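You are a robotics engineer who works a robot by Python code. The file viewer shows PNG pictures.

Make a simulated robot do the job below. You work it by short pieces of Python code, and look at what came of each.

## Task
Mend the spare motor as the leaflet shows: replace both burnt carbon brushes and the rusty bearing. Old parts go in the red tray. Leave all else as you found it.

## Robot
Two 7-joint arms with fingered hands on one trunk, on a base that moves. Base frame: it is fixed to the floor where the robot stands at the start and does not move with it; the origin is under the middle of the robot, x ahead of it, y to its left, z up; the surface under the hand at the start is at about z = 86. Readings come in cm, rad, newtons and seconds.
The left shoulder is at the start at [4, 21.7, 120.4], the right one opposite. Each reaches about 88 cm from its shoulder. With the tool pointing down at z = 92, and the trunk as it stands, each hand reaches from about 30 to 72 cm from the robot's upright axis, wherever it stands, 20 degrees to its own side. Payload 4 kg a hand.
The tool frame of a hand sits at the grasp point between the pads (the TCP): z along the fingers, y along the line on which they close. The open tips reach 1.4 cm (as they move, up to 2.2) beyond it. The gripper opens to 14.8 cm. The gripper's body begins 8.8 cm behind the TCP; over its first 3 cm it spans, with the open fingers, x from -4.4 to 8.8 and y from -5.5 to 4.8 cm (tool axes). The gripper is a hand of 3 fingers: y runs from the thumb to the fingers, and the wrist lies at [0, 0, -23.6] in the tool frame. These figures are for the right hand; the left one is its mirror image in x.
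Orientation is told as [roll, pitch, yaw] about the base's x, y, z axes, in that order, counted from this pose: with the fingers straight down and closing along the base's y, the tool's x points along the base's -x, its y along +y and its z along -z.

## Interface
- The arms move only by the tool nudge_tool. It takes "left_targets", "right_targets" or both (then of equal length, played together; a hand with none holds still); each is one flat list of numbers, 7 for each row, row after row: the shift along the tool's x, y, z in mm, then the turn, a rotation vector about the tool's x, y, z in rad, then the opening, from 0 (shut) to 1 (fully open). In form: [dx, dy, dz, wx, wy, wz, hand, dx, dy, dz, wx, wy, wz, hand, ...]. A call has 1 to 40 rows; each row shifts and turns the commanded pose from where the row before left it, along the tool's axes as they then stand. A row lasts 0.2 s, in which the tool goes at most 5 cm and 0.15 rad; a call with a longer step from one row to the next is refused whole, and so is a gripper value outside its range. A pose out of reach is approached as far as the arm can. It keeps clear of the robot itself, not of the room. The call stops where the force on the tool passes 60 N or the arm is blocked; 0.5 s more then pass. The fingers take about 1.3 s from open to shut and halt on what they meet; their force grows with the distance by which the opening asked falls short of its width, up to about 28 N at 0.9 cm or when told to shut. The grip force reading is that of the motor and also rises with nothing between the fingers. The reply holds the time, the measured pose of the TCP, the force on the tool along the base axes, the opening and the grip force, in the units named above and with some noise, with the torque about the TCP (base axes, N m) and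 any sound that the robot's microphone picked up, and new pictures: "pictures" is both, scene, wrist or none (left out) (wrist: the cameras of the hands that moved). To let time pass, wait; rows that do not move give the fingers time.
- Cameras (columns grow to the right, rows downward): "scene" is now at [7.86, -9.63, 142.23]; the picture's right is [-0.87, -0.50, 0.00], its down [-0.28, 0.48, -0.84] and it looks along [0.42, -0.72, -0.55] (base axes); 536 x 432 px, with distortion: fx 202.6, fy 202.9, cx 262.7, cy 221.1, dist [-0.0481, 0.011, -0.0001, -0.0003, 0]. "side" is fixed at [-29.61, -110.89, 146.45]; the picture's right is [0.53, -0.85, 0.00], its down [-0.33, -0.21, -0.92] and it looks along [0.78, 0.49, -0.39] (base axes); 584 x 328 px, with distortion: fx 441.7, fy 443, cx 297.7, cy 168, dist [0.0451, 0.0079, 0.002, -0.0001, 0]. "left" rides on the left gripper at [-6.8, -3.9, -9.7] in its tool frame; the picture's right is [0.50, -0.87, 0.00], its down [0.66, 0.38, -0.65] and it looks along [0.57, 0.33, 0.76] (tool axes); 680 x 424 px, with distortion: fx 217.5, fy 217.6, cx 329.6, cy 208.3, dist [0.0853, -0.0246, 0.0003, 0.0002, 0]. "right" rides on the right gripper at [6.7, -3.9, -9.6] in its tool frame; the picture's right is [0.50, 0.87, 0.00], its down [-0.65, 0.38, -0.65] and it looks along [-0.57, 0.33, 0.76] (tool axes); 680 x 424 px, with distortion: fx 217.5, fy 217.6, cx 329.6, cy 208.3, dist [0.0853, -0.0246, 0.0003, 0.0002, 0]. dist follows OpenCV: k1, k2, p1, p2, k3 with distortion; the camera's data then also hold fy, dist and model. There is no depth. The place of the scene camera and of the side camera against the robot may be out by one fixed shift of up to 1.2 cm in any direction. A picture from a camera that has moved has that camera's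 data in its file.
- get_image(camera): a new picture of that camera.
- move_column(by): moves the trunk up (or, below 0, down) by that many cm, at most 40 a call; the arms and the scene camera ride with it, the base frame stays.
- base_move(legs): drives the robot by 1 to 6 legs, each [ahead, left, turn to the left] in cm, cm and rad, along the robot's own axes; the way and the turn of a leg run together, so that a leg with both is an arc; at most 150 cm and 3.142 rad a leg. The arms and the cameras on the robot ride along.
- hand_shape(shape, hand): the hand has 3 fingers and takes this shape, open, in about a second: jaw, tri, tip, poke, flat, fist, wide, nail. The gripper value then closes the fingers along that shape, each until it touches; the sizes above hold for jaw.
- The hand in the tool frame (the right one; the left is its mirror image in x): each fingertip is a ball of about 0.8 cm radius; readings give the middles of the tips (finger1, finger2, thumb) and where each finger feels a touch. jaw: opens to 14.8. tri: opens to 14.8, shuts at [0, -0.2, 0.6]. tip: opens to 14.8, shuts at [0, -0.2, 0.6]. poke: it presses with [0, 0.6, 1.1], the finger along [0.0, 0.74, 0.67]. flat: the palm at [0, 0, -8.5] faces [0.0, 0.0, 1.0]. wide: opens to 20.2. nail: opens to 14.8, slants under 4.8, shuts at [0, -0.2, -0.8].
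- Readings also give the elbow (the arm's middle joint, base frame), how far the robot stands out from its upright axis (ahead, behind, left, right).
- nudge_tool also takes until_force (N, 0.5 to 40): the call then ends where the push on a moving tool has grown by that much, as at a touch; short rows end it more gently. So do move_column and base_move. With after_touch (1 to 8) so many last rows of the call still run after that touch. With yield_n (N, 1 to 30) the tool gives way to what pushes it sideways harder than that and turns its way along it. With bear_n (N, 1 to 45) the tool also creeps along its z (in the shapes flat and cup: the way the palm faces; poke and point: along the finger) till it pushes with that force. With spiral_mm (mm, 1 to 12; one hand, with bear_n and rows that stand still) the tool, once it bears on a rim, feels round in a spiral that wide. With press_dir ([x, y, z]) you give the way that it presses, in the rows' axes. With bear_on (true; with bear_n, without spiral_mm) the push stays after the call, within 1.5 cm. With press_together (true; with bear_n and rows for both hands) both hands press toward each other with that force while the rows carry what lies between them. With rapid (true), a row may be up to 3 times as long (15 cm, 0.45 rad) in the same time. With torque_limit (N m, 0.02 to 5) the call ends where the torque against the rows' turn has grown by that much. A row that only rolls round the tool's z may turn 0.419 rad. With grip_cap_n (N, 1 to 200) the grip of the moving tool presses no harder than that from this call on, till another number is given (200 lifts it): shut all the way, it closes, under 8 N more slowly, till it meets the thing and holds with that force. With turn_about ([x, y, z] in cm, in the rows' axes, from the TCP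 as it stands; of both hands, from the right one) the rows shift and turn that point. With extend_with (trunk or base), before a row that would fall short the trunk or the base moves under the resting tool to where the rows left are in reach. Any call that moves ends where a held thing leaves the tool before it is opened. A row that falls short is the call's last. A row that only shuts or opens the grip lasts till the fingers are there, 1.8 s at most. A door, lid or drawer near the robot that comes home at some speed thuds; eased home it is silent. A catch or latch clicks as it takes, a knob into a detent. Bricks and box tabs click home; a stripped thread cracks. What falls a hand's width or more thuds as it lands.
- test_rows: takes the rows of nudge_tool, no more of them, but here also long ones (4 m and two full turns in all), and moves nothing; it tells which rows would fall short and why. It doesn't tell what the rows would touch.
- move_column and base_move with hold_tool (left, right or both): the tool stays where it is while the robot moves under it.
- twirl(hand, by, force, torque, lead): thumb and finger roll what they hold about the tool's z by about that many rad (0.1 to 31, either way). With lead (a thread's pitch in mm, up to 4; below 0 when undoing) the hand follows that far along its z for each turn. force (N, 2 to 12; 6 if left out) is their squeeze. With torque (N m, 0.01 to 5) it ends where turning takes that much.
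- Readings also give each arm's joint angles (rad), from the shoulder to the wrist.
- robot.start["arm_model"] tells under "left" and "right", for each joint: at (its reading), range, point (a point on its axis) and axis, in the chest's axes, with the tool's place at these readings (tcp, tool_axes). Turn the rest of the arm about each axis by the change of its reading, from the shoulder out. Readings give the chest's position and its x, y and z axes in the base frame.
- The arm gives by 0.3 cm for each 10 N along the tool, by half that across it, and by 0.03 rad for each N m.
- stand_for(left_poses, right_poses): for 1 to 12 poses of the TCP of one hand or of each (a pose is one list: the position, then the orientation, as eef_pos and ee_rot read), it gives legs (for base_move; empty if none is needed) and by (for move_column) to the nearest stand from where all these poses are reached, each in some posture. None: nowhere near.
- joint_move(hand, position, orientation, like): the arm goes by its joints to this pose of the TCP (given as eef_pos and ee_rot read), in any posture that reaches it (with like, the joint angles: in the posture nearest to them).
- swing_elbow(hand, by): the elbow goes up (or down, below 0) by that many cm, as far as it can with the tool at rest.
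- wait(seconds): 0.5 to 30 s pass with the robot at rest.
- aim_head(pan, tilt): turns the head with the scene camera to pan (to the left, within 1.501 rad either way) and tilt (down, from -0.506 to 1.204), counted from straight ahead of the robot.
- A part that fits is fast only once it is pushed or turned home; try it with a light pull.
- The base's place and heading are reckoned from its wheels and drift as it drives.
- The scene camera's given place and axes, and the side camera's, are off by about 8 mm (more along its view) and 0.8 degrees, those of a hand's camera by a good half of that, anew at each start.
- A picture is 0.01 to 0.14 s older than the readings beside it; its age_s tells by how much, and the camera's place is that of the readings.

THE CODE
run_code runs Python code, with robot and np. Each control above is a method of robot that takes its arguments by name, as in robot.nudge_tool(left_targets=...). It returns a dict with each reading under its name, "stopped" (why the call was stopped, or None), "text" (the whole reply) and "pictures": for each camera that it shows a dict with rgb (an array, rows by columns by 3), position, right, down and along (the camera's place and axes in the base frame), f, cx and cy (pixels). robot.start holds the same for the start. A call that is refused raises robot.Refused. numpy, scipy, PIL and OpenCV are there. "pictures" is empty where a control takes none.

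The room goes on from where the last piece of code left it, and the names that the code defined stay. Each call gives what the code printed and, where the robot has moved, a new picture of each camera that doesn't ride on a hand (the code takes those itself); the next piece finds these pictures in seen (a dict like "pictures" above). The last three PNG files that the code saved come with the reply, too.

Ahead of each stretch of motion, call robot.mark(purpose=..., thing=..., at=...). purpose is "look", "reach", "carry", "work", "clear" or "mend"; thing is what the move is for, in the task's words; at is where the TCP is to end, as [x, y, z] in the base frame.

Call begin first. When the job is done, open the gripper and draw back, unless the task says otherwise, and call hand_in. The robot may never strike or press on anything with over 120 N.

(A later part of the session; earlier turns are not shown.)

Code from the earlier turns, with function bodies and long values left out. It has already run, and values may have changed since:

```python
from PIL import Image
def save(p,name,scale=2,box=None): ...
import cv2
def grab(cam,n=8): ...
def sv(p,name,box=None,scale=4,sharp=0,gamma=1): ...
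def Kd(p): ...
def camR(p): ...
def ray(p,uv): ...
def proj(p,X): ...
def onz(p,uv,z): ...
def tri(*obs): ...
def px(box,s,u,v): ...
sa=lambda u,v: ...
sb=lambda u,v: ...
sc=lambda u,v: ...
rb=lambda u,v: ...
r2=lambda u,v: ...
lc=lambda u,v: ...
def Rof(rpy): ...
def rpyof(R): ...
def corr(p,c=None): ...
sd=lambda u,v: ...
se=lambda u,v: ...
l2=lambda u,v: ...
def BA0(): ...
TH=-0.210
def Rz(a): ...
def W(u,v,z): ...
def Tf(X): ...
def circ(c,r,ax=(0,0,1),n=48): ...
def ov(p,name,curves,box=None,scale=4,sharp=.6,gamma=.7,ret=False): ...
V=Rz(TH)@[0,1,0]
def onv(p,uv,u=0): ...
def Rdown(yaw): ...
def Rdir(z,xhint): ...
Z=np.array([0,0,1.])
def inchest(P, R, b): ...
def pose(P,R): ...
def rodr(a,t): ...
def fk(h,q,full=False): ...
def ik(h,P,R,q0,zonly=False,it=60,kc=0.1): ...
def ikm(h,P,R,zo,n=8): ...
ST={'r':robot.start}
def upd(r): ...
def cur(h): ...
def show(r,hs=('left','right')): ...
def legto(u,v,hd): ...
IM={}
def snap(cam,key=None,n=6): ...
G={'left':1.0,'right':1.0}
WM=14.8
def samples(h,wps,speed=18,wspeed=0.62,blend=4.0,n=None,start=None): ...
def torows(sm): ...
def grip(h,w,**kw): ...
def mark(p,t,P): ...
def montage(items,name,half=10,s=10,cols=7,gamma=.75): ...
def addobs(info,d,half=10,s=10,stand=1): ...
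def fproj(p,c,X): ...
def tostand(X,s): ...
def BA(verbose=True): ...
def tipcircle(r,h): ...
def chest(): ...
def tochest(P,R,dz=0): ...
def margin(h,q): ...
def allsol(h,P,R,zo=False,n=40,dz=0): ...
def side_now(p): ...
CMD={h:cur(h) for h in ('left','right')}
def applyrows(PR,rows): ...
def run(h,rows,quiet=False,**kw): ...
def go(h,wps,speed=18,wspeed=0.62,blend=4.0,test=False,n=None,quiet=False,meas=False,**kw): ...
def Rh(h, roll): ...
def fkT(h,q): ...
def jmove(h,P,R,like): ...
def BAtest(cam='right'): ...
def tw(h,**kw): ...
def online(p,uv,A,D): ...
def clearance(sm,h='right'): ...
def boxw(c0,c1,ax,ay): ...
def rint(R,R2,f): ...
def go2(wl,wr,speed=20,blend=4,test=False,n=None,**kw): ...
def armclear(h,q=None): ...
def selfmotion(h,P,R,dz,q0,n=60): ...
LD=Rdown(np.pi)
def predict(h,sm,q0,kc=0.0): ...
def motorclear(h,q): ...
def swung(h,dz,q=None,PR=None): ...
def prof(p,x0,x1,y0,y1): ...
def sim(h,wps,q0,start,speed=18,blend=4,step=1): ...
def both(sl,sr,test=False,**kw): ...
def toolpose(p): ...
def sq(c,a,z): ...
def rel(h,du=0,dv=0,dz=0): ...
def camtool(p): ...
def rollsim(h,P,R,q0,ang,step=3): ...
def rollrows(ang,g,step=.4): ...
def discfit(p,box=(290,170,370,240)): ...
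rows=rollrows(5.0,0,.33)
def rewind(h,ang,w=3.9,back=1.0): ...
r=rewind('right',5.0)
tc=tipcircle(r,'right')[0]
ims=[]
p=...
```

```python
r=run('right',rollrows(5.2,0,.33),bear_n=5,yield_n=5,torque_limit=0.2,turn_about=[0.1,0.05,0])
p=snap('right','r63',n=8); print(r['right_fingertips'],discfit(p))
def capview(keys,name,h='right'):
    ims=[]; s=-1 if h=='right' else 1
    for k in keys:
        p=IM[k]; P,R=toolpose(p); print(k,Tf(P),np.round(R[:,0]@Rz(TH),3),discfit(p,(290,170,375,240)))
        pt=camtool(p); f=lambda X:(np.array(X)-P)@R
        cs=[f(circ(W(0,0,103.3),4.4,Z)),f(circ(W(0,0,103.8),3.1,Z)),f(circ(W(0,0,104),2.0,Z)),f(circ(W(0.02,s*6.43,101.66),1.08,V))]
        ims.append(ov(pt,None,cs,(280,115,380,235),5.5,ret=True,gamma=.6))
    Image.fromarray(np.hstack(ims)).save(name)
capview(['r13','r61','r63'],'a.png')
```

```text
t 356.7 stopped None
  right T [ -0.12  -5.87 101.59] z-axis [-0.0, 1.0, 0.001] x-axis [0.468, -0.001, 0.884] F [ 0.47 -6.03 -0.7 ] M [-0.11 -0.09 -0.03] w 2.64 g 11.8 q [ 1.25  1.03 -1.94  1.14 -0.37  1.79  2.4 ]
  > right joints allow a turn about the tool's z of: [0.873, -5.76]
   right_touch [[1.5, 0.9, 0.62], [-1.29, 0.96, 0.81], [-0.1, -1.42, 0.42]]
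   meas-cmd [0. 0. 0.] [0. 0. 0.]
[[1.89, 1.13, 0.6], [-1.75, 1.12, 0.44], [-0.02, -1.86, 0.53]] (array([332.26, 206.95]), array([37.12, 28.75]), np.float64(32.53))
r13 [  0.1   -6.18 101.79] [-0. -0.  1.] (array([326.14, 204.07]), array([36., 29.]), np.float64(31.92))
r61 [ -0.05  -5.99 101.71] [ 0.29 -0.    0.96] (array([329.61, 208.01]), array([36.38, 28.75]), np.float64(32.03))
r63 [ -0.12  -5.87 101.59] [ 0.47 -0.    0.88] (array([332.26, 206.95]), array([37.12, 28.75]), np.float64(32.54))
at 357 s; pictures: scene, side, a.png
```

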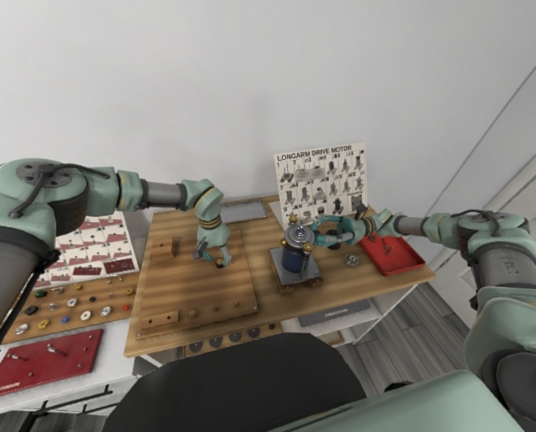

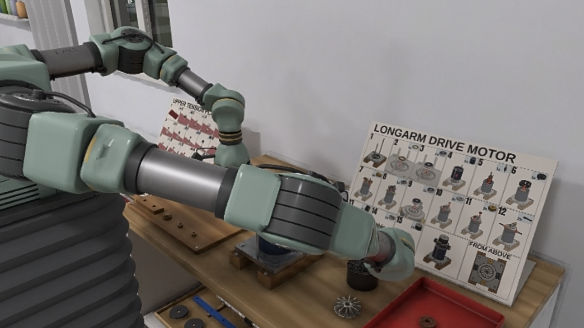

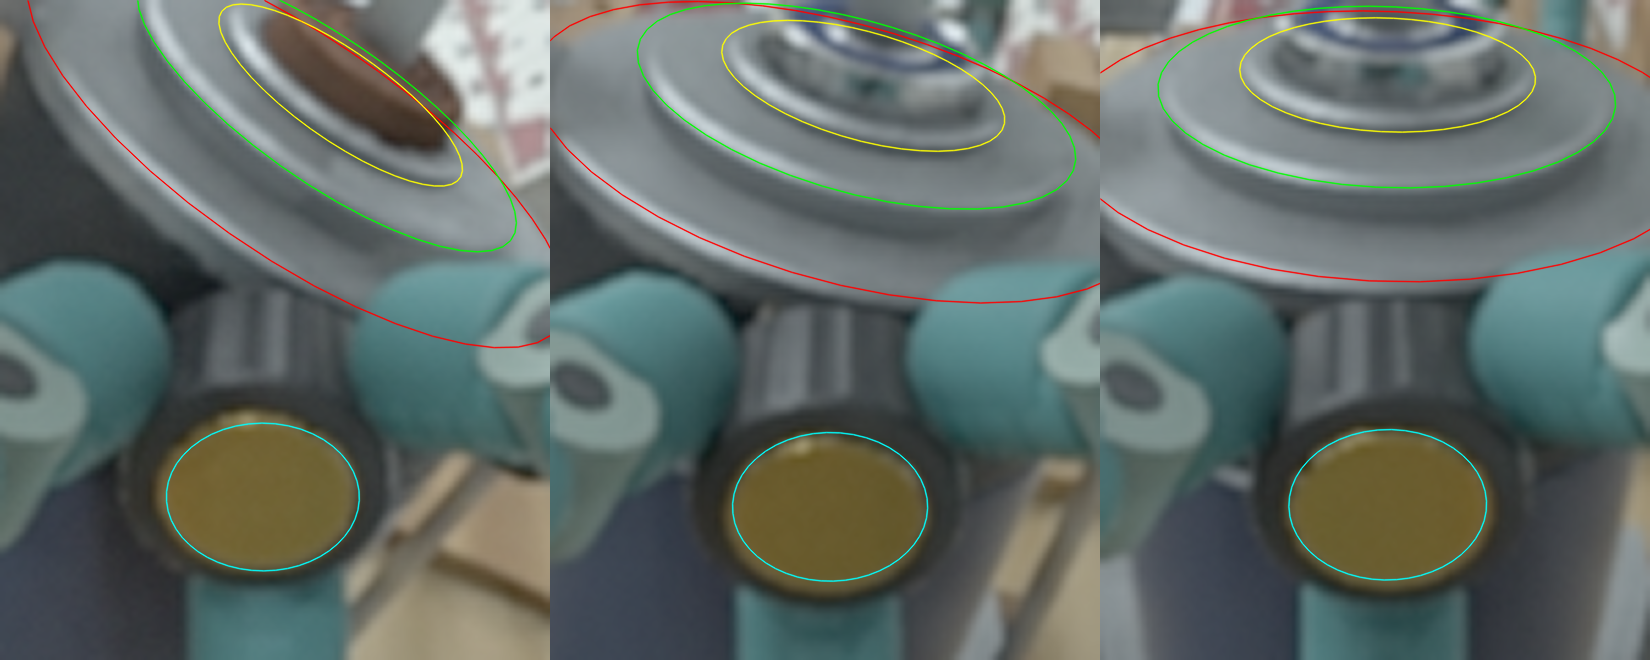

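```python
r=rewind('right',5.0,back=1.5); tc=tipcircle(r,'right')[0]; print(tc)
p=snap('right','r64',n=4)
r=run('right',rollrows(5.0,0,.24),bear_n=4,yield_n=5,torque_limit=0.2,turn_about=[float(tc[0]),float(tc[1]),0])
p=snap('right','r65',n=8); print(r['right_fingertips'])
capview(['r62','r64','r65'],'a.png')
```

```text
t 361.0 stopped None
  right T [ -0.18  -5.66 101.57] z-axis [-0.003, 1.0, 0.01] x-axis [0.979, 0.005, -0.203] F [0.48 0.61 0.6 ] M [-0.01  0.01  0.  ] w 2.81 g 5.9 q [ 0.7   0.98 -0.92  1.13 -0.93  1.85 -2.24]
  > right joints allow a turn about the tool's z of: [5.934, -0.873]
   right_touch [[1.49, 0.83, 0.67], [-1.13, 0.61, 0.57], [0.1, -1.57, 0.53]]
   meas-cmd [-0.06  0.36 -0.02] [8.48 4.84 3.13]
[ 0.19 -0.03  0.57]
t 364.8 stopped stopped in row 15 (right hand): the torque grew by the amount asked; the commanded pose is now the measured one
  right T [  0.48  -5.63 101.84] z-axis [0.003, 1.0, 0.009] x-axis [-0.977, 0.005, -0.214] F [ 1.52 -2.33 -1.4 ] M [-0.09  0.07 -0.02] w 2.39 g 11.9 q [ 0.92  1.03 -1.33  1.13 -0.67  1.79  0.36]
  > right joints allow a turn about the tool's z of: [3.142, -3.491]
  > stopped in row 15 (right hand): the torque grew by the amount asked; the commanded pose is now the measured one
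   right_touch [[1.34, 1.07, 0.52], [-0.91, 0.42, 0.28], [0.11, -1.65, 0.57]]
   meas-cmd [0. 0. 0.] [0. 0. 0.]
[[1.38, 1.31, 0.48], [-1.13, 0.56, 0.32], [-0.02, -1.84, 0.54]]
r62 [ -0.1   -6.02 101.7 ] [ 1.    0.   -0.01] (array([331.38, 206.5 ]), array([36.62, 28.62]), np.float64(32.06))
r64 [ -0.18  -5.66 101.57] [ 0.98  0.01 -0.2 ] (array([329.78, 206.19]), array([38.38, 29.5 ]), np.float64(33.09))
r65 [  0.48  -5.63 101.84] [-0.98  0.01 -0.21] (array([331.04, 203.19]), array([37.88, 29.25]), np.float64(33.23))
at 365 s; pictures: scene, side, a.png
```

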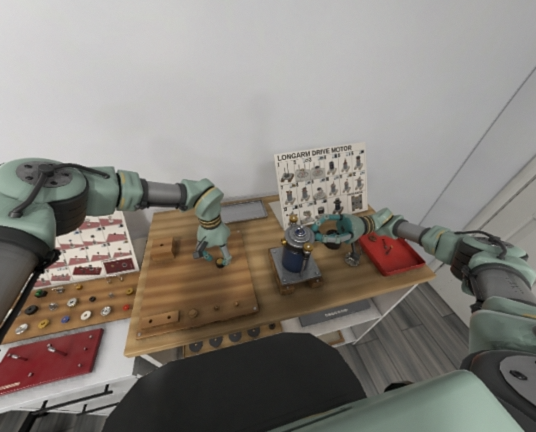

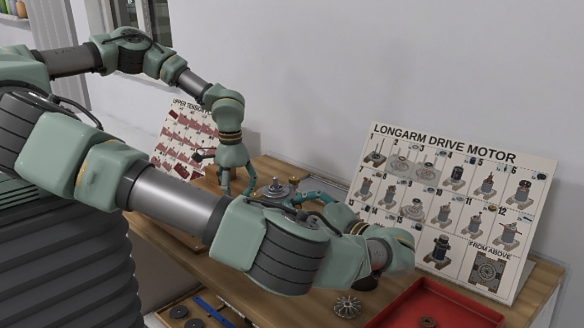

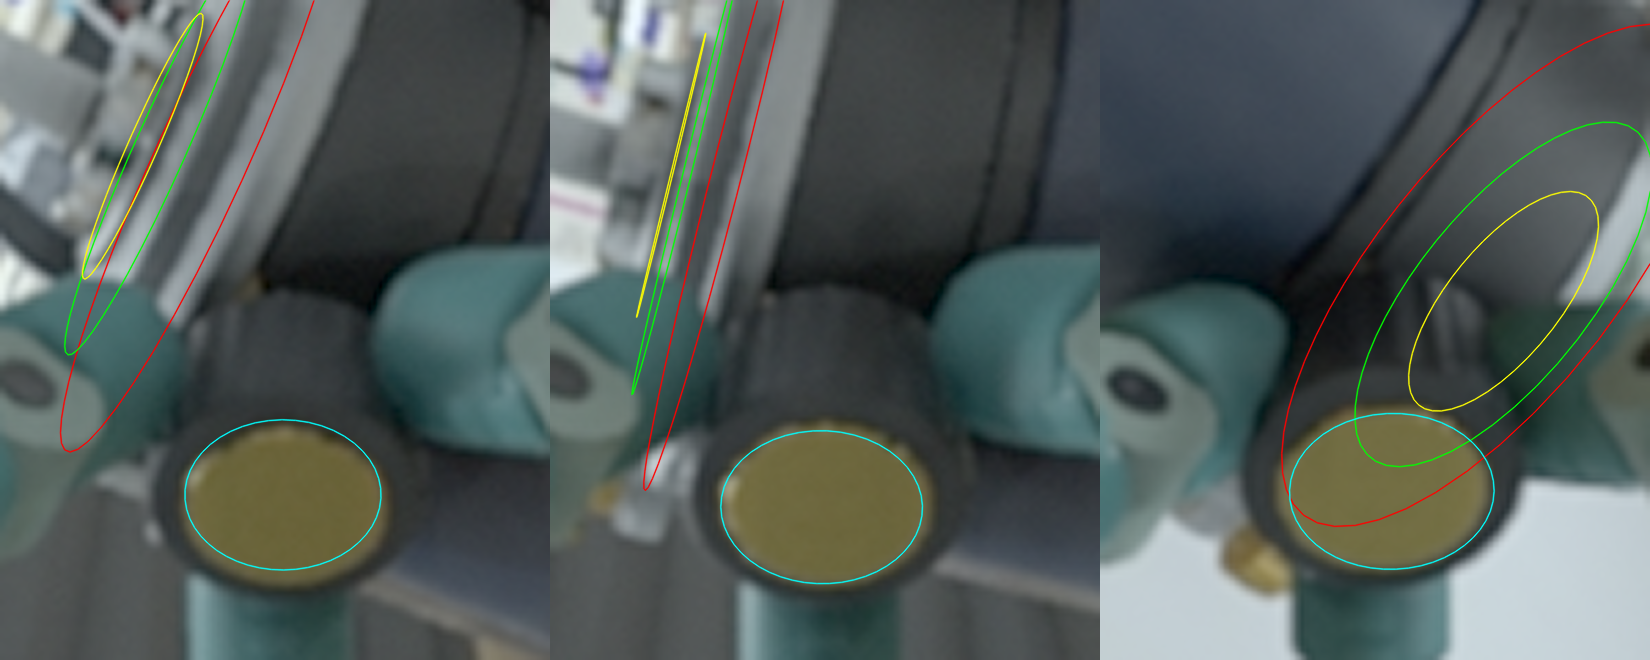

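```python
P,R=CMD['right']; d=R.T@(W(0.1,-6.15,101.72)-P)*10; print(d)
g=3.9/WM
r=run('right',[0,0,0,0,0,0,g]+list(d/2)+[0,0,0,g]+list(d/2)+[0,0,0,g]+[0,0,0,0,0,0,0]*2,grip_cap_n=14)
print(r['right_fingertips'],tipcircle(r,'right'))
p=snap('right','r66',n=6)
capview(['r65','r66'],'a.png')
```

```text
[ 3.98 -0.31 -5.19]
t 368.0 stopped None
  right T [  0.09  -5.99 101.79] z-axis [0.001, 1.0, 0.012] x-axis [-0.977, 0.004, -0.214] F [-0.77  0.25  0.8 ] M [-0.   -0.04  0.01] w 2.74 g 10.3 q [ 0.92  1.03 -1.33  1.12 -0.68  1.81  0.34]
  > right joints allow a turn about the tool's z of: [3.142, -3.491]
   right_touch [[1.23, 0.71, 0.57], [-1.32, 0.71, 0.51], [0.0, -1.73, 0.6]]
   meas-cmd [-0.01  0.16  0.07] [ 2.93 -0.01  1.64]
[[1.68, 1.01, 0.56], [-1.69, 0.96, 0.52], [0.04, -2.3, 0.62]] (array([ 0.01, -0.23,  0.57]), np.float64(2.074859062616712))
r65 [  0.48  -5.63 101.84] [-0.98  0.01 -0.21] (array([331.04, 203.19]), array([37.88, 29.25]), np.float64(33.23))
r66 [  0.09  -5.99 101.79] [-0.98  0.   -0.21] (array([326.37, 204.16]), array([36.5 , 27.88]), np.float64(31.87))
at 368 s; pictures: scene, side, a.png
```

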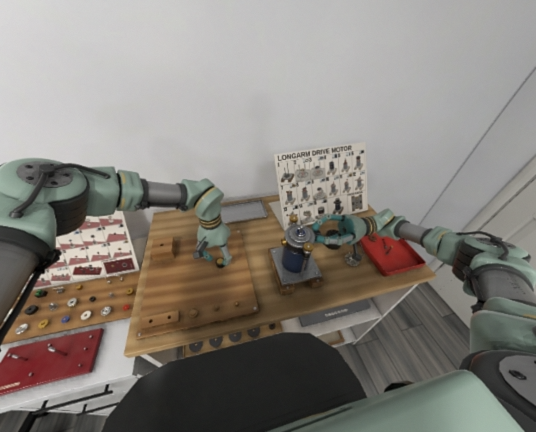

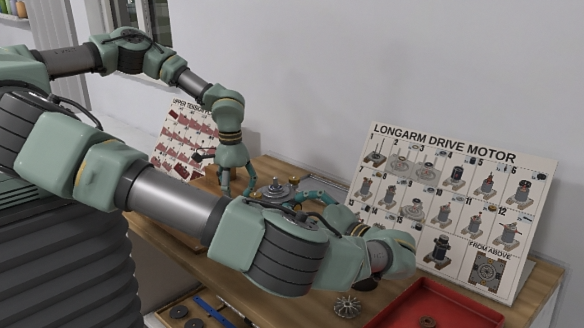

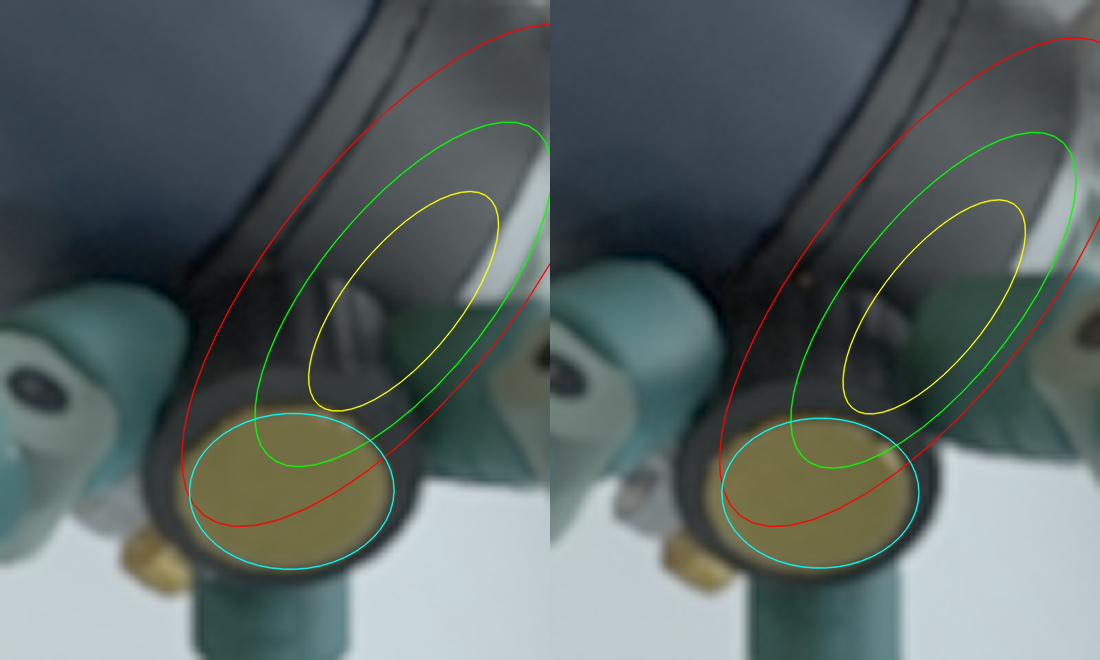

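```python
r=run('right',[0,0,0,0,0,0.07,0]*14,torque_limit=0.25,turn_about=[0.0,-0.2,0])
print(r['right_fingertips'],tipcircle(r,'right'))
p=snap('right','r67',n=6)
capview(['r66','r67'],'a.png')
```

```text
t 370.2 stopped stopped in row 6 (right hand): the torque grew by the amount asked; the commanded pose is now the measured one
  right T [  0.11  -6.01 101.78] z-axis [0.002, 1.0, 0.009] x-axis [-0.993, 0.001, 0.121] F [-2.15 -0.46 -0.6 ] M [-0.03 -0.3  -0.02] w 2.67 g 13.5 q [ 0.95  1.04 -1.39  1.12 -0.65  1.8   0.66]
  > right joints allow a turn about the tool's z of: [2.793, -3.84]
  > stopped in row 6 (right hand): the torque grew by the amount asked; the commanded pose is now the measured one
   right_touch [[1.35, 0.59, 0.54], [-1.18, 0.92, 0.49], [0.01, -1.68, 0.64]]
   meas-cmd [0. 0. 0.] [0. 0. 0.]
[[1.79, 0.64, 0.66], [-1.59, 1.17, 0.44], [0.04, -2.3, 0.62]] (array([-0.08, -0.24,  0.57]), np.float64(2.065265172793229))
r66 [  0.09  -5.99 101.79] [-0.98  0.   -0.21] (array([326.37, 204.16]), array([36.5 , 27.88]), np.float64(31.87))
r67 [  0.11  -6.01 101.78] [-0.99  0.    0.12] (array([326.19, 204.2 ]), array([36.25, 28.25]), np.float64(31.88))
at 370 s; pictures: scene, side, a.png
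```

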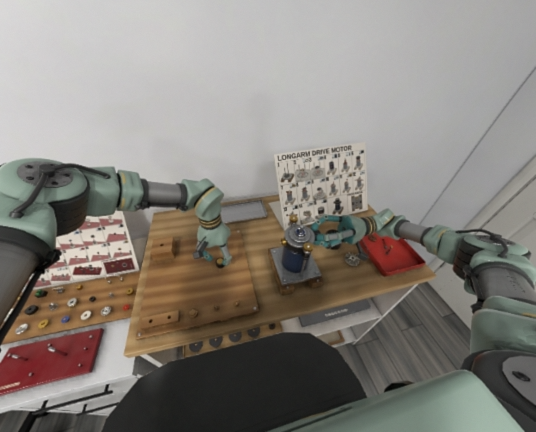

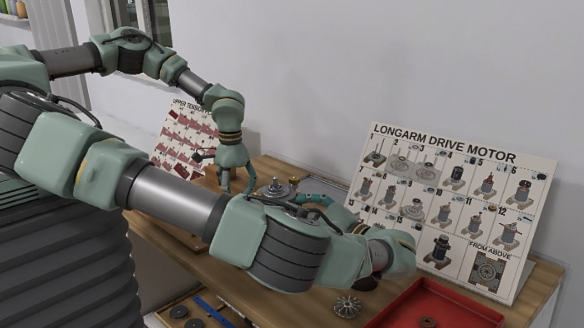

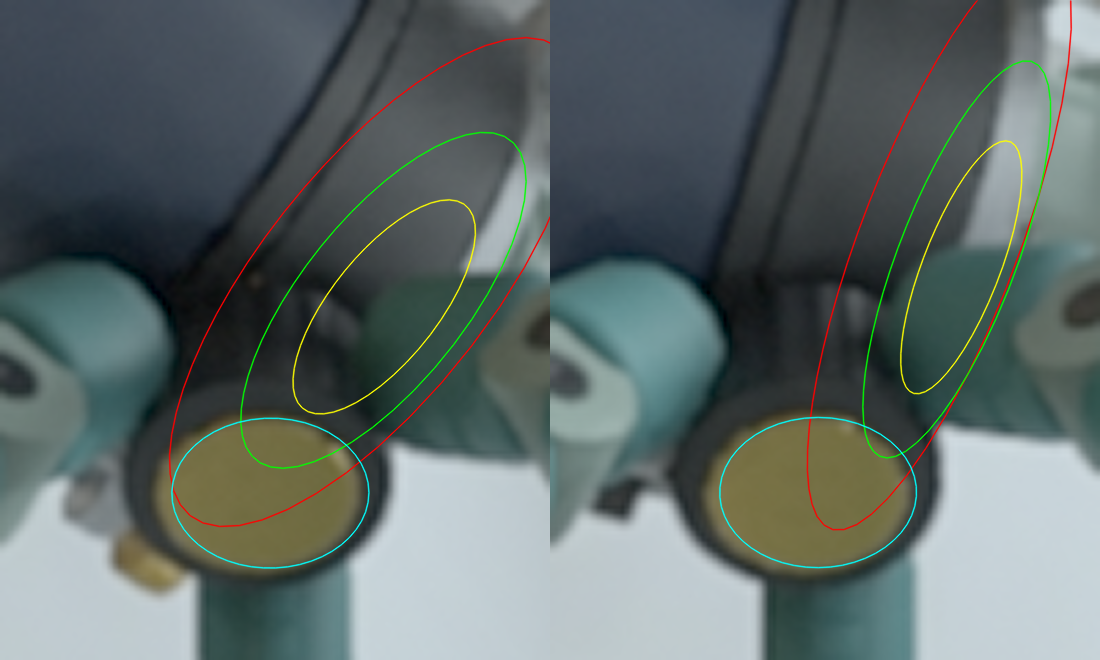

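```python
mark('clear','brush cap',rel('right',0,-5,0))
r=run('right',[0,0,0,0,0,-0.08,4.4/WM],quiet=True)
mark('reach','brush cap',W(6.91,24.09,88.95))
sr=samples('right',[(rel('right',0,-5.5,0),None,4.4)],6,.62,.5,n=6,start=(*CMD['right'],G['right']))
sl=samples('left',[(rel('left',-0.2,-0.03,-1.2),None),(rel('left',-0.2,-0.03,-3.35),None,4.0)],5,.62,.5,n=6,start=(*CMD['left'],G['left']))
r=both(sl,sr)
p=snap('left','l24'); ov(camtool(p),'a.png',[circ([0.05,-.09,-.25],1.47),circ([0.05,-.09,1.65],1.47)],(265,130,405,270),7,gamma=.6)
p=snap('right','r68'); sv(p,'b.png',(260,100,400,240),7,sharp=.6,gamma=.6)
print(discfit(IM['l24'],(295,165,375,235)),discfit(IM['l7'],(295,165,375,235)),discfit(IM['l3'],(295,165,375,235)))
```

```text
t 373.8 stopped None
  left T [ 6.87 23.97 88.98] z-axis [0.002, -0.007, -1.0] x-axis [1.0, -0.006, 0.002] F [-0.54  0.6  -0.3 ] M [ 0.02  0.   -0.01] w 4.05 g 0.0 q [ 1.63  0.07 -2.17  1.3  -1.66  1.18  2.38]
  right T [  0.08 -11.51 101.74] z-axis [0.003, 1.0, 0.012] x-axis [-0.999, 0.002, 0.042] F [ 0.1  -0.49  0.9 ] M [ 0.04  0.02 -0.01] w 4.25 g 0.1 q [ 0.96  1.01 -1.39  0.87 -0.82  2.13  0.41]
  > left joints allow a turn about the tool's z of: [5.236, -0.698]
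  > right joints allow a turn about the tool's z of: [2.967, -3.491]
   meas-cmd left [ 0.16 -0.09 -0.07]
   meas-cmd right [-0.03  0.   -0.04]
(array([305.69, 211.76]), array([27.62, 55.38]), np.float64(36.45)) (array([335.06, 199.6 ]), array([36.  , 28.62]), np.float64(31.92)) (array([331.98, 198.85]), array([36.38, 28.5 ]), np.float64(32.3))
at 374 s; pictures: scene, side, a.png, b.png
```

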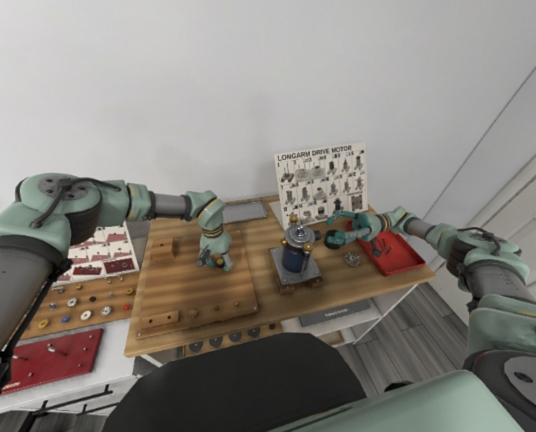

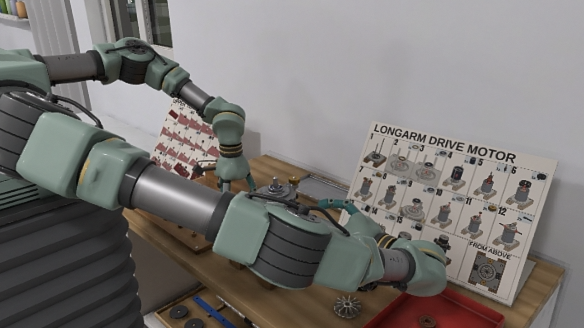

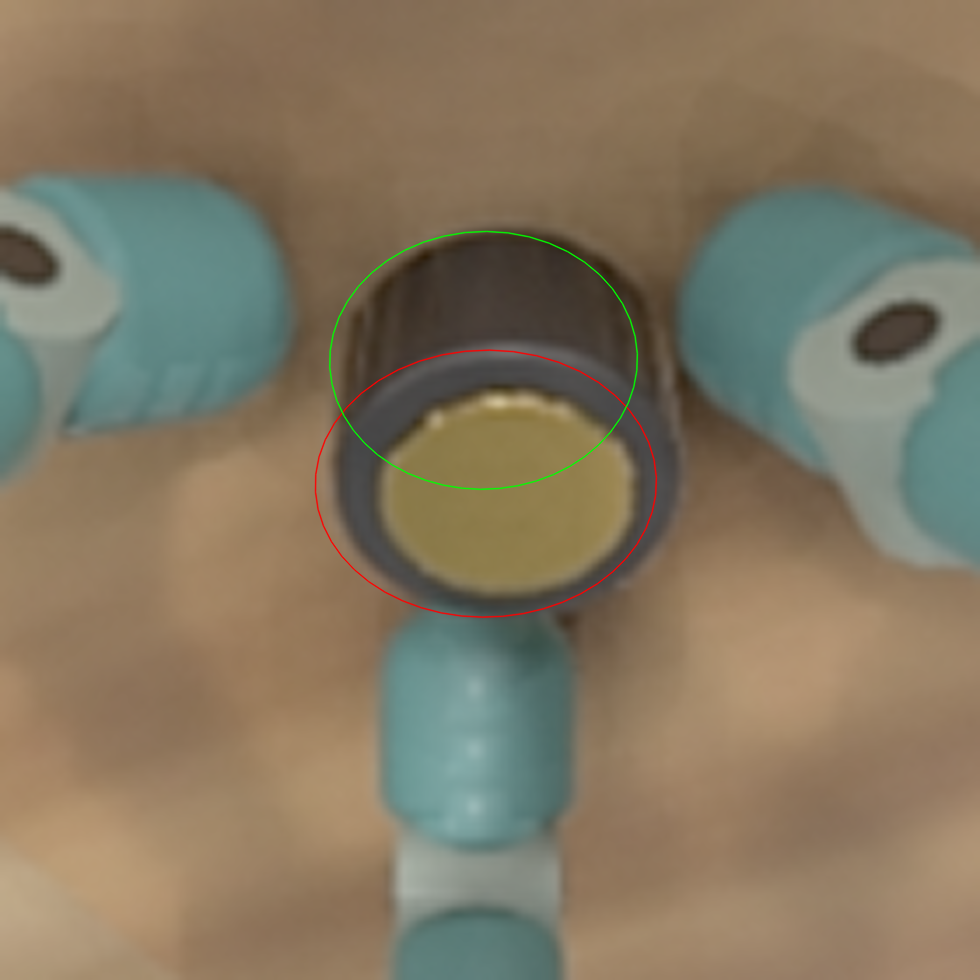

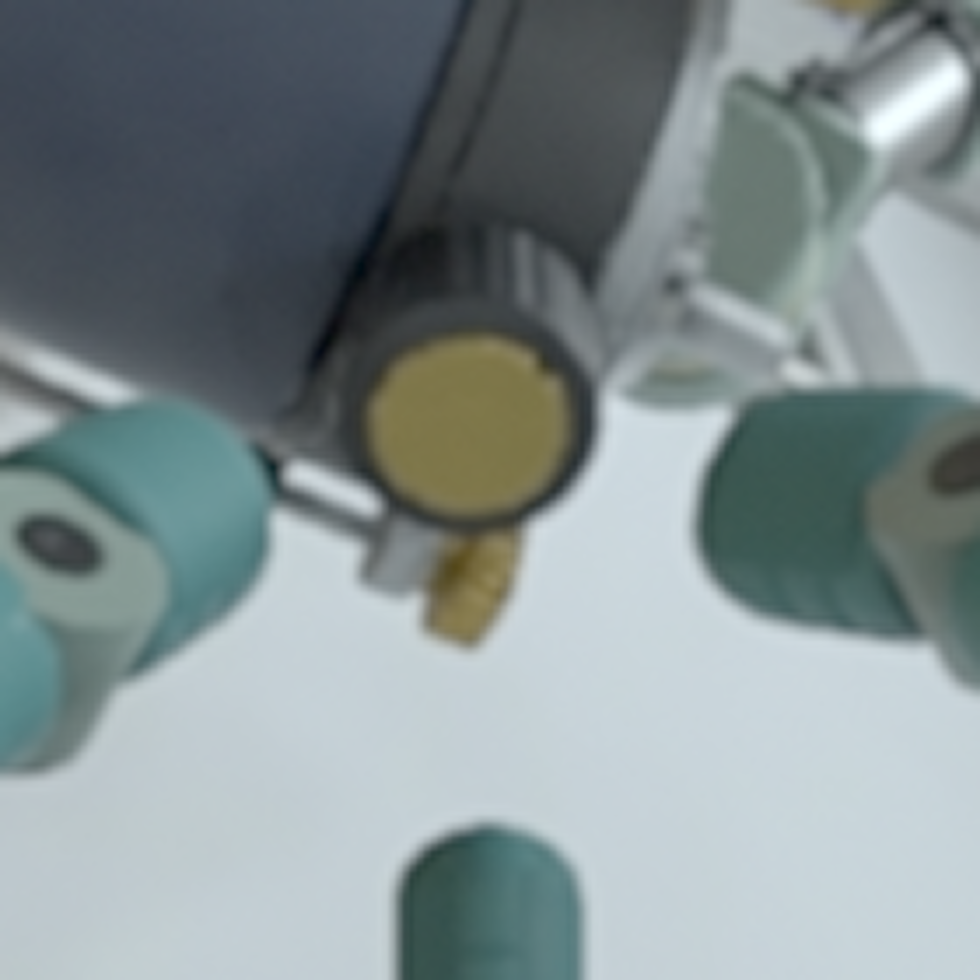

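```python
r=run('left',[0.9,-1.5,0,0,0,0,3.5/WM, 0,0,0,0,0,0,0],grip_cap_n=10)
print(r['left_fingertips'],tipcircle(r,'left'))
p=snap('left','l25'); ov(camtool(p),'a.png',[circ([0.05,-.09,-.25],1.47),circ([0.05,-.09,1.65],1.47)],(265,130,405,270),5,gamma=.6)
ims=[]
for k in ('r6','r7','r8','r9','r10','r11'):
    st=IM[k]['st']; print(k,Tf(st['right_eef_pos']),np.round(toolpose(IM[k])[1][:,0]@Rz(TH),2),st['right_gripper_width'],st['right_fingertips'],st.get('right_touch'),np.array(st['right_contact_force'])@Rz(TH))
    ims.append(ov(camtool(IM[k]),None,[],(260,130,400,270),3.6,ret=True))
Image.fromarray(np.vstack([np.hstack(ims[:3]),np.hstack(ims[3:])])).save('b.png')
```

```text
t 375.2 stopped None
  left T [ 7.03 24.1  88.93] z-axis [0.002, -0.007, -1.0] x-axis [1.0, -0.006, 0.002] F [-0.28  0.35 -0.2 ] M [ 0.01 -0.02 -0.02] w 2.79 g 7.4 q [ 1.63  0.08 -2.17  1.3  -1.66  1.18  2.38]
  > left joints allow a turn about the tool's z of: [5.236, -0.698]
   left_touch [[-1.49, 0.81, 0.54], [1.27, 0.76, 0.5], [-0.05, -1.46, 0.66]]
   meas-cmd [ 0.23 -0.11 -0.12] [-7.01 -1.98 -5.6 ]
[[-1.77, 1.11, 0.48], [1.86, 1.14, 0.53], [0.0, -2.01, 0.59]] (array([0.05, 0.08, 0.53]), np.float64(2.0931707713008816))
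r6 [  8.98 -18.06  89.19] [-1.  0. -0.] 6.42 [[3.04, 1.78, 0.49], [-3.39, 1.83, 0.63], [-0.04, -4.03, 0.44]] [[2.64, 1.54, 0.54], [-3.03, 1.45, 0.63], [-0.17, -3.72, 0.48]] [-0.62 -0.44 -0.8 ]
r7 [ -0.17   0.12 111.02] [-1. -0. -0.] 7.41 [[3.93, 2.23, 0.66], [-3.87, 2.16, 0.63], [0.0, -4.47, 0.5]] None [-0.47  0.31  0.7 ]
r8 [  0.16  -0.13 105.73] [-0.97 -0.26  0.  ] 4.44 [[2.79, 1.61, 0.58], [-2.61, 1.48, 0.61], [0.01, -2.9, 0.57]] [[2.25, 1.26, 0.61], [-2.22, 1.34, 0.64], [0.02, -2.4, 0.63]] [-0.88 -0.19  0.6 ]
r9 [  0.14  -0.19 108.43] [-0.97 -0.26  0.  ] 4.43 [[2.69, 1.62, 0.63], [-2.61, 1.48, 0.61], [0.01, -2.9, 0.57]] [[2.29, 1.35, 0.58], [-2.18, 1.35, 0.66], [0.0, -2.38, 0.62]] [-0.15 -0.24  1.  ]
r10 [ -1.72 -22.13  87.55] [-0.97 -0.26  0.  ] 4.43 [[2.69, 1.62, 0.63], [-2.69, 1.48, 0.66], [0.01, -2.9, 0.57]] [[2.32, 1.3, 0.62], [-2.22, 1.29, 0.62], [0.01, -2.4, 0.62]] [0.11 0.94 0.3 ]
r11 [ -1.61 -22.08  87.51] [-0.97 -0.26  0.  ] 4.43 [[2.69, 1.62, 0.63], [-2.61, 1.53, 0.58], [0.01, -2.9, 0.57]] [[2.28, 1.25, 0.53], [-2.21, 1.29, 0.58], [-0.04, -2.3, 0.59]] [ 0.02 -0.1   0.5 ]
at 375 s; pictures: scene, side, a.png, b.png
```

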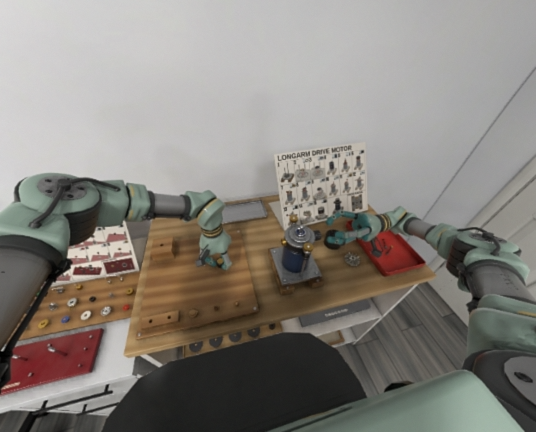

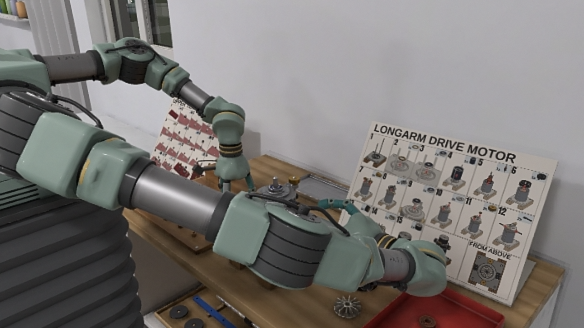

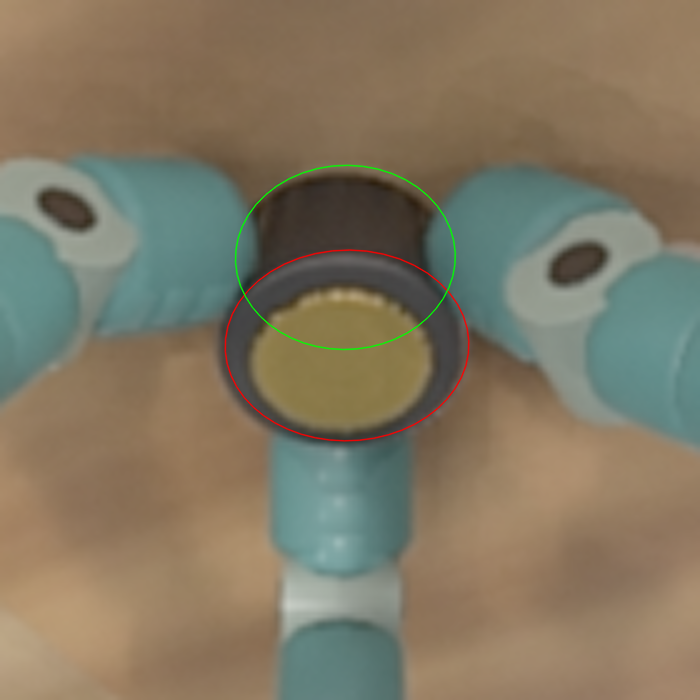

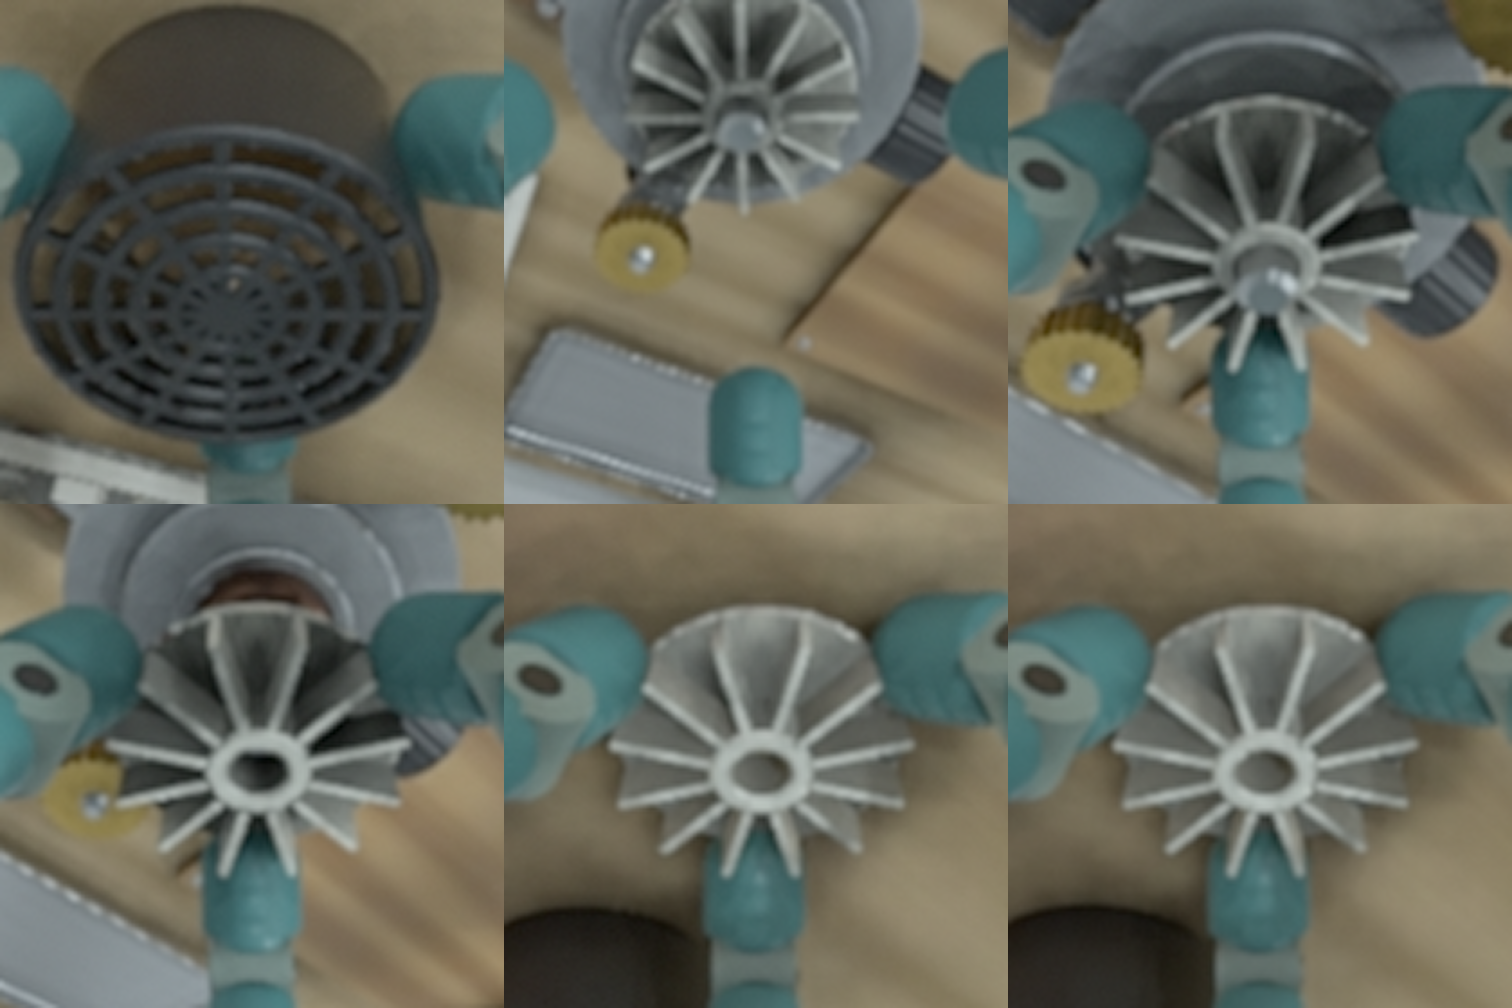

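```python
R15=Rdown(np.radians(15)); print(np.round(R15[:,0]@Rz(TH),2))
Rc=CMD['right'][1]
wr=[(W(-1,-16,100),rint(Rc,R15,.5),6.6),(W(-1.7,-22.07,96),R15),(W(-1.7,-22.07,91),R15)]
sm,qs=sim('right',wr+[(W(-1.7,-22.07,87.5),R15)],ST['r']['right_joint angles'],(*CMD['right'],G['right']),step=2)
print('to shaft'); w3=[(W(-1.7,-22.07,95),R15),(W(-1,-12,110),R15),(W(0.1,-.1,111.5),R15),(W(0.1,-.1,105.7),R15)]
sim('right',w3,qs[-1],sm[-1],step=3)
P0=CMD['left'][0]
LH2=Rh('left',25)
wl=[(P0+Z*6,LD),(W(4,18,100),rint(LD,LH2,.5)),(W(0.1,11.2,101.6),LH2),(W(0.1,9.0,101.6),LH2)]
sl=samples('left',wl,18,.62,4,start=(P0+Z*.6,LD,0)); sl=[(P0,CMD['left'][1],0)]+sl
sr=samples('right',wr,18,.62,4,n=len(sl)-1,start=(*CMD['right'],G['right'])); sl+=[sl[-1]]
both(sl,sr,test=True)
```

```text
[-0.97 -0.26  0.  ]
[  0.11 -11.51 101.78] [ 0.96  1.   -1.39  0.87 -0.82  2.13  0.41] [-24.09 -27.9  114.54] 31.9
[ -0.11 -12.4  101.43] [ 1.03  1.04 -1.42  0.89 -0.92  2.07  0.45] [-24.2  -28.57 116.12] 33.0
[ -0.44 -13.76 100.89] [ 1.13  1.11 -1.45  1.01 -1.05  1.92  0.58] [-25.18 -29.96 118.89] 34.5
[ -0.78 -15.12 100.35] [ 1.23  1.16 -1.48  1.16 -1.21  1.79  0.72] [-26.22 -30.99 121.21] 34.8
[ -1.07 -16.66  99.56] [ 1.32  1.2  -1.52  1.3  -1.41  1.71  0.87] [-27.03 -31.62 122.91] 33.6
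[ -1.29 -18.49  98.36] [ 1.39  1.22 -1.56  1.43 -1.63  1.65  1.01] [-27.49 -31.93 124.  ] 31.6
[ -1.5  -20.33  97.15] [ 1.45  1.23 -1.62  1.57 -1.87  1.63  1.16] [-27.6  -32.03 124.67] 28.8
[ -1.69 -21.95  95.25] [ 1.46  1.22 -1.68  1.67 -2.1   1.63  1.29] [-27.24 -31.86 124.65] 25.3
[ -1.7  -22.07  89.03] [ 1.32  1.17 -1.69  1.62 -2.1   1.46  1.36] [-26.31 -31.18 122.21] 22.8
[ -1.7  -22.07  87.5 ] [ 1.29  1.16 -1.69  1.59 -2.1   1.42  1.37] [-26.04 -30.95 121.54] 22.5
to shaft
[ -1.7  -22.07  87.5 ] [ 1.29  1.16 -1.69  1.59 -2.1   1.42  1.37] [-26.04 -30.95 121.54] 22.5
[ -1.65 -21.42  95.24] [ 1.46  1.21 -1.69  1.7  -2.12  1.63  1.32] [-26.96 -31.73 124.65] 24.5
[ -1.28 -16.07 103.93] [ 1.66  1.15 -1.66  1.81 -2.14  1.89  1.37] [-25.04 -30.78 127.89] 26.1
[ -0.72  -8.99 110.33] [ 1.77  1.01 -1.61  1.86 -2.11  2.04  1.48] [-21.04 -27.94 130.95] 28.4
[  0.08  -0.32 109.95] [ 1.72  0.82 -1.56  1.88 -2.11  2.03  1.7 ] [-15.74 -23.18 130.78] 26.4
[  0.1  -0.1 105.7] [ 1.63  0.82 -1.57  1.9  -2.15  1.96  1.76] [-15.52 -23.25 128.24] 22.3
21 every row is in reach
left fingertips at the last pose, as now bent (base frame): [[42.9, -52.8, 103.7], [44.3, -53.1, 100.4], [40.8, -52.5, 100.7]]
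right fingertips at the last pose, as now bent (base frame): [[31.6, -81.0, 90.4], [36.8, -80.7, 90.4], [34.4, -85.4, 90.4]]
at 375 s; pictures: scene, side
```

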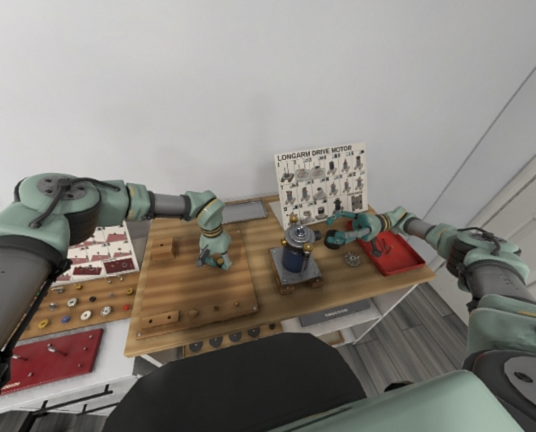

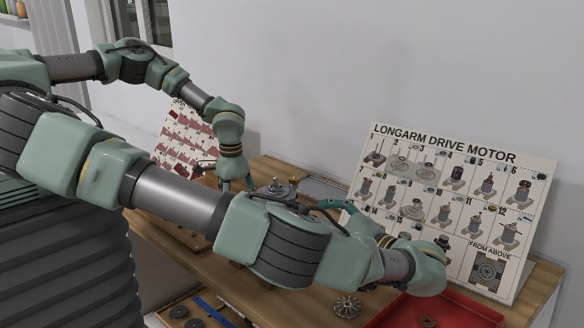

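```python
mark('carry','brush cap',W(0.05,6.4,101.6))
r=both(sl,sr)
p=snap('left','l26',n=8); print(r['left_fingertips'],tipcircle(r,'left'))
pt=camtool(p); P,R=cur('left'); f=lambda X:(np.array(X)-P)@R; o=np.array([.05,-.09,0])
sqw=np.array([W(a,4.2,101.6+b) for a,b in((1.1,1.1),(1.1,-1.1),(-1.1,-1.1),(-1.1,1.1),(1.1,1.1))])
ov(pt,'a.png',[f(circ(W(0.05,5.4,101.62),1.1,V))+o,circ(o+[0,.05,1.65],1.47),circ(o+[0,.05,-.3],1.47),f(sqw)+o],(275,120,395,240),8,gamma=.6)
p=snap('right','r69'); ov(corr(p),'b.png',[circ(W(-1.75,-22.05,87.5),.5,Z),circ(W(-1.75,-22.05,86.1),2.6,Z)],(260,110,400,250),7,gamma=.6)
```

```text
t 380.7 stopped None
  left T [  0.19   9.1  101.6 ] z-axis [-0.003, -1.0, 0.007] x-axis [0.428, -0.008, -0.904] F [ 0.47 -0.31  0.4 ] M [0.01 0.02 0.  ] w 2.84 g 7.4 q [ 0.86  0.38 -1.28  1.52 -0.71  0.61  2.44]
  right T [ -1.76 -22.22  91.1 ] z-axis [-0.008, -0.001, -1.0] x-axis [-0.966, -0.257, 0.008] F [-0.2   0.47  0.3 ] M [0.02 0.   0.  ] w 6.41 g 0.1 q [ 1.36  1.19 -1.67  1.64 -2.12  1.53  1.33]
  > left joints allow a turn about the tool's z of: [5.76, -1.92]
  > right joints allow a turn about the tool's z of: [1.745, -4.363]
   left_touch [[-1.4, 0.84, 0.49], [1.3, 0.72, 0.46], [0.0, -1.56, 0.61]]
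   meas-cmd left [0.09 0.1  0.  ]
   meas-cmd right [-0.06 -0.15  0.1 ]
[[-1.77, 1.11, 0.48], [1.81, 0.97, 0.52], [0.0, -2.01, 0.59]] (array([-0.02,  0.04,  0.53]), np.float64(2.051344633562698))
at 381 s; pictures: scene, side, a.png, b.png
```

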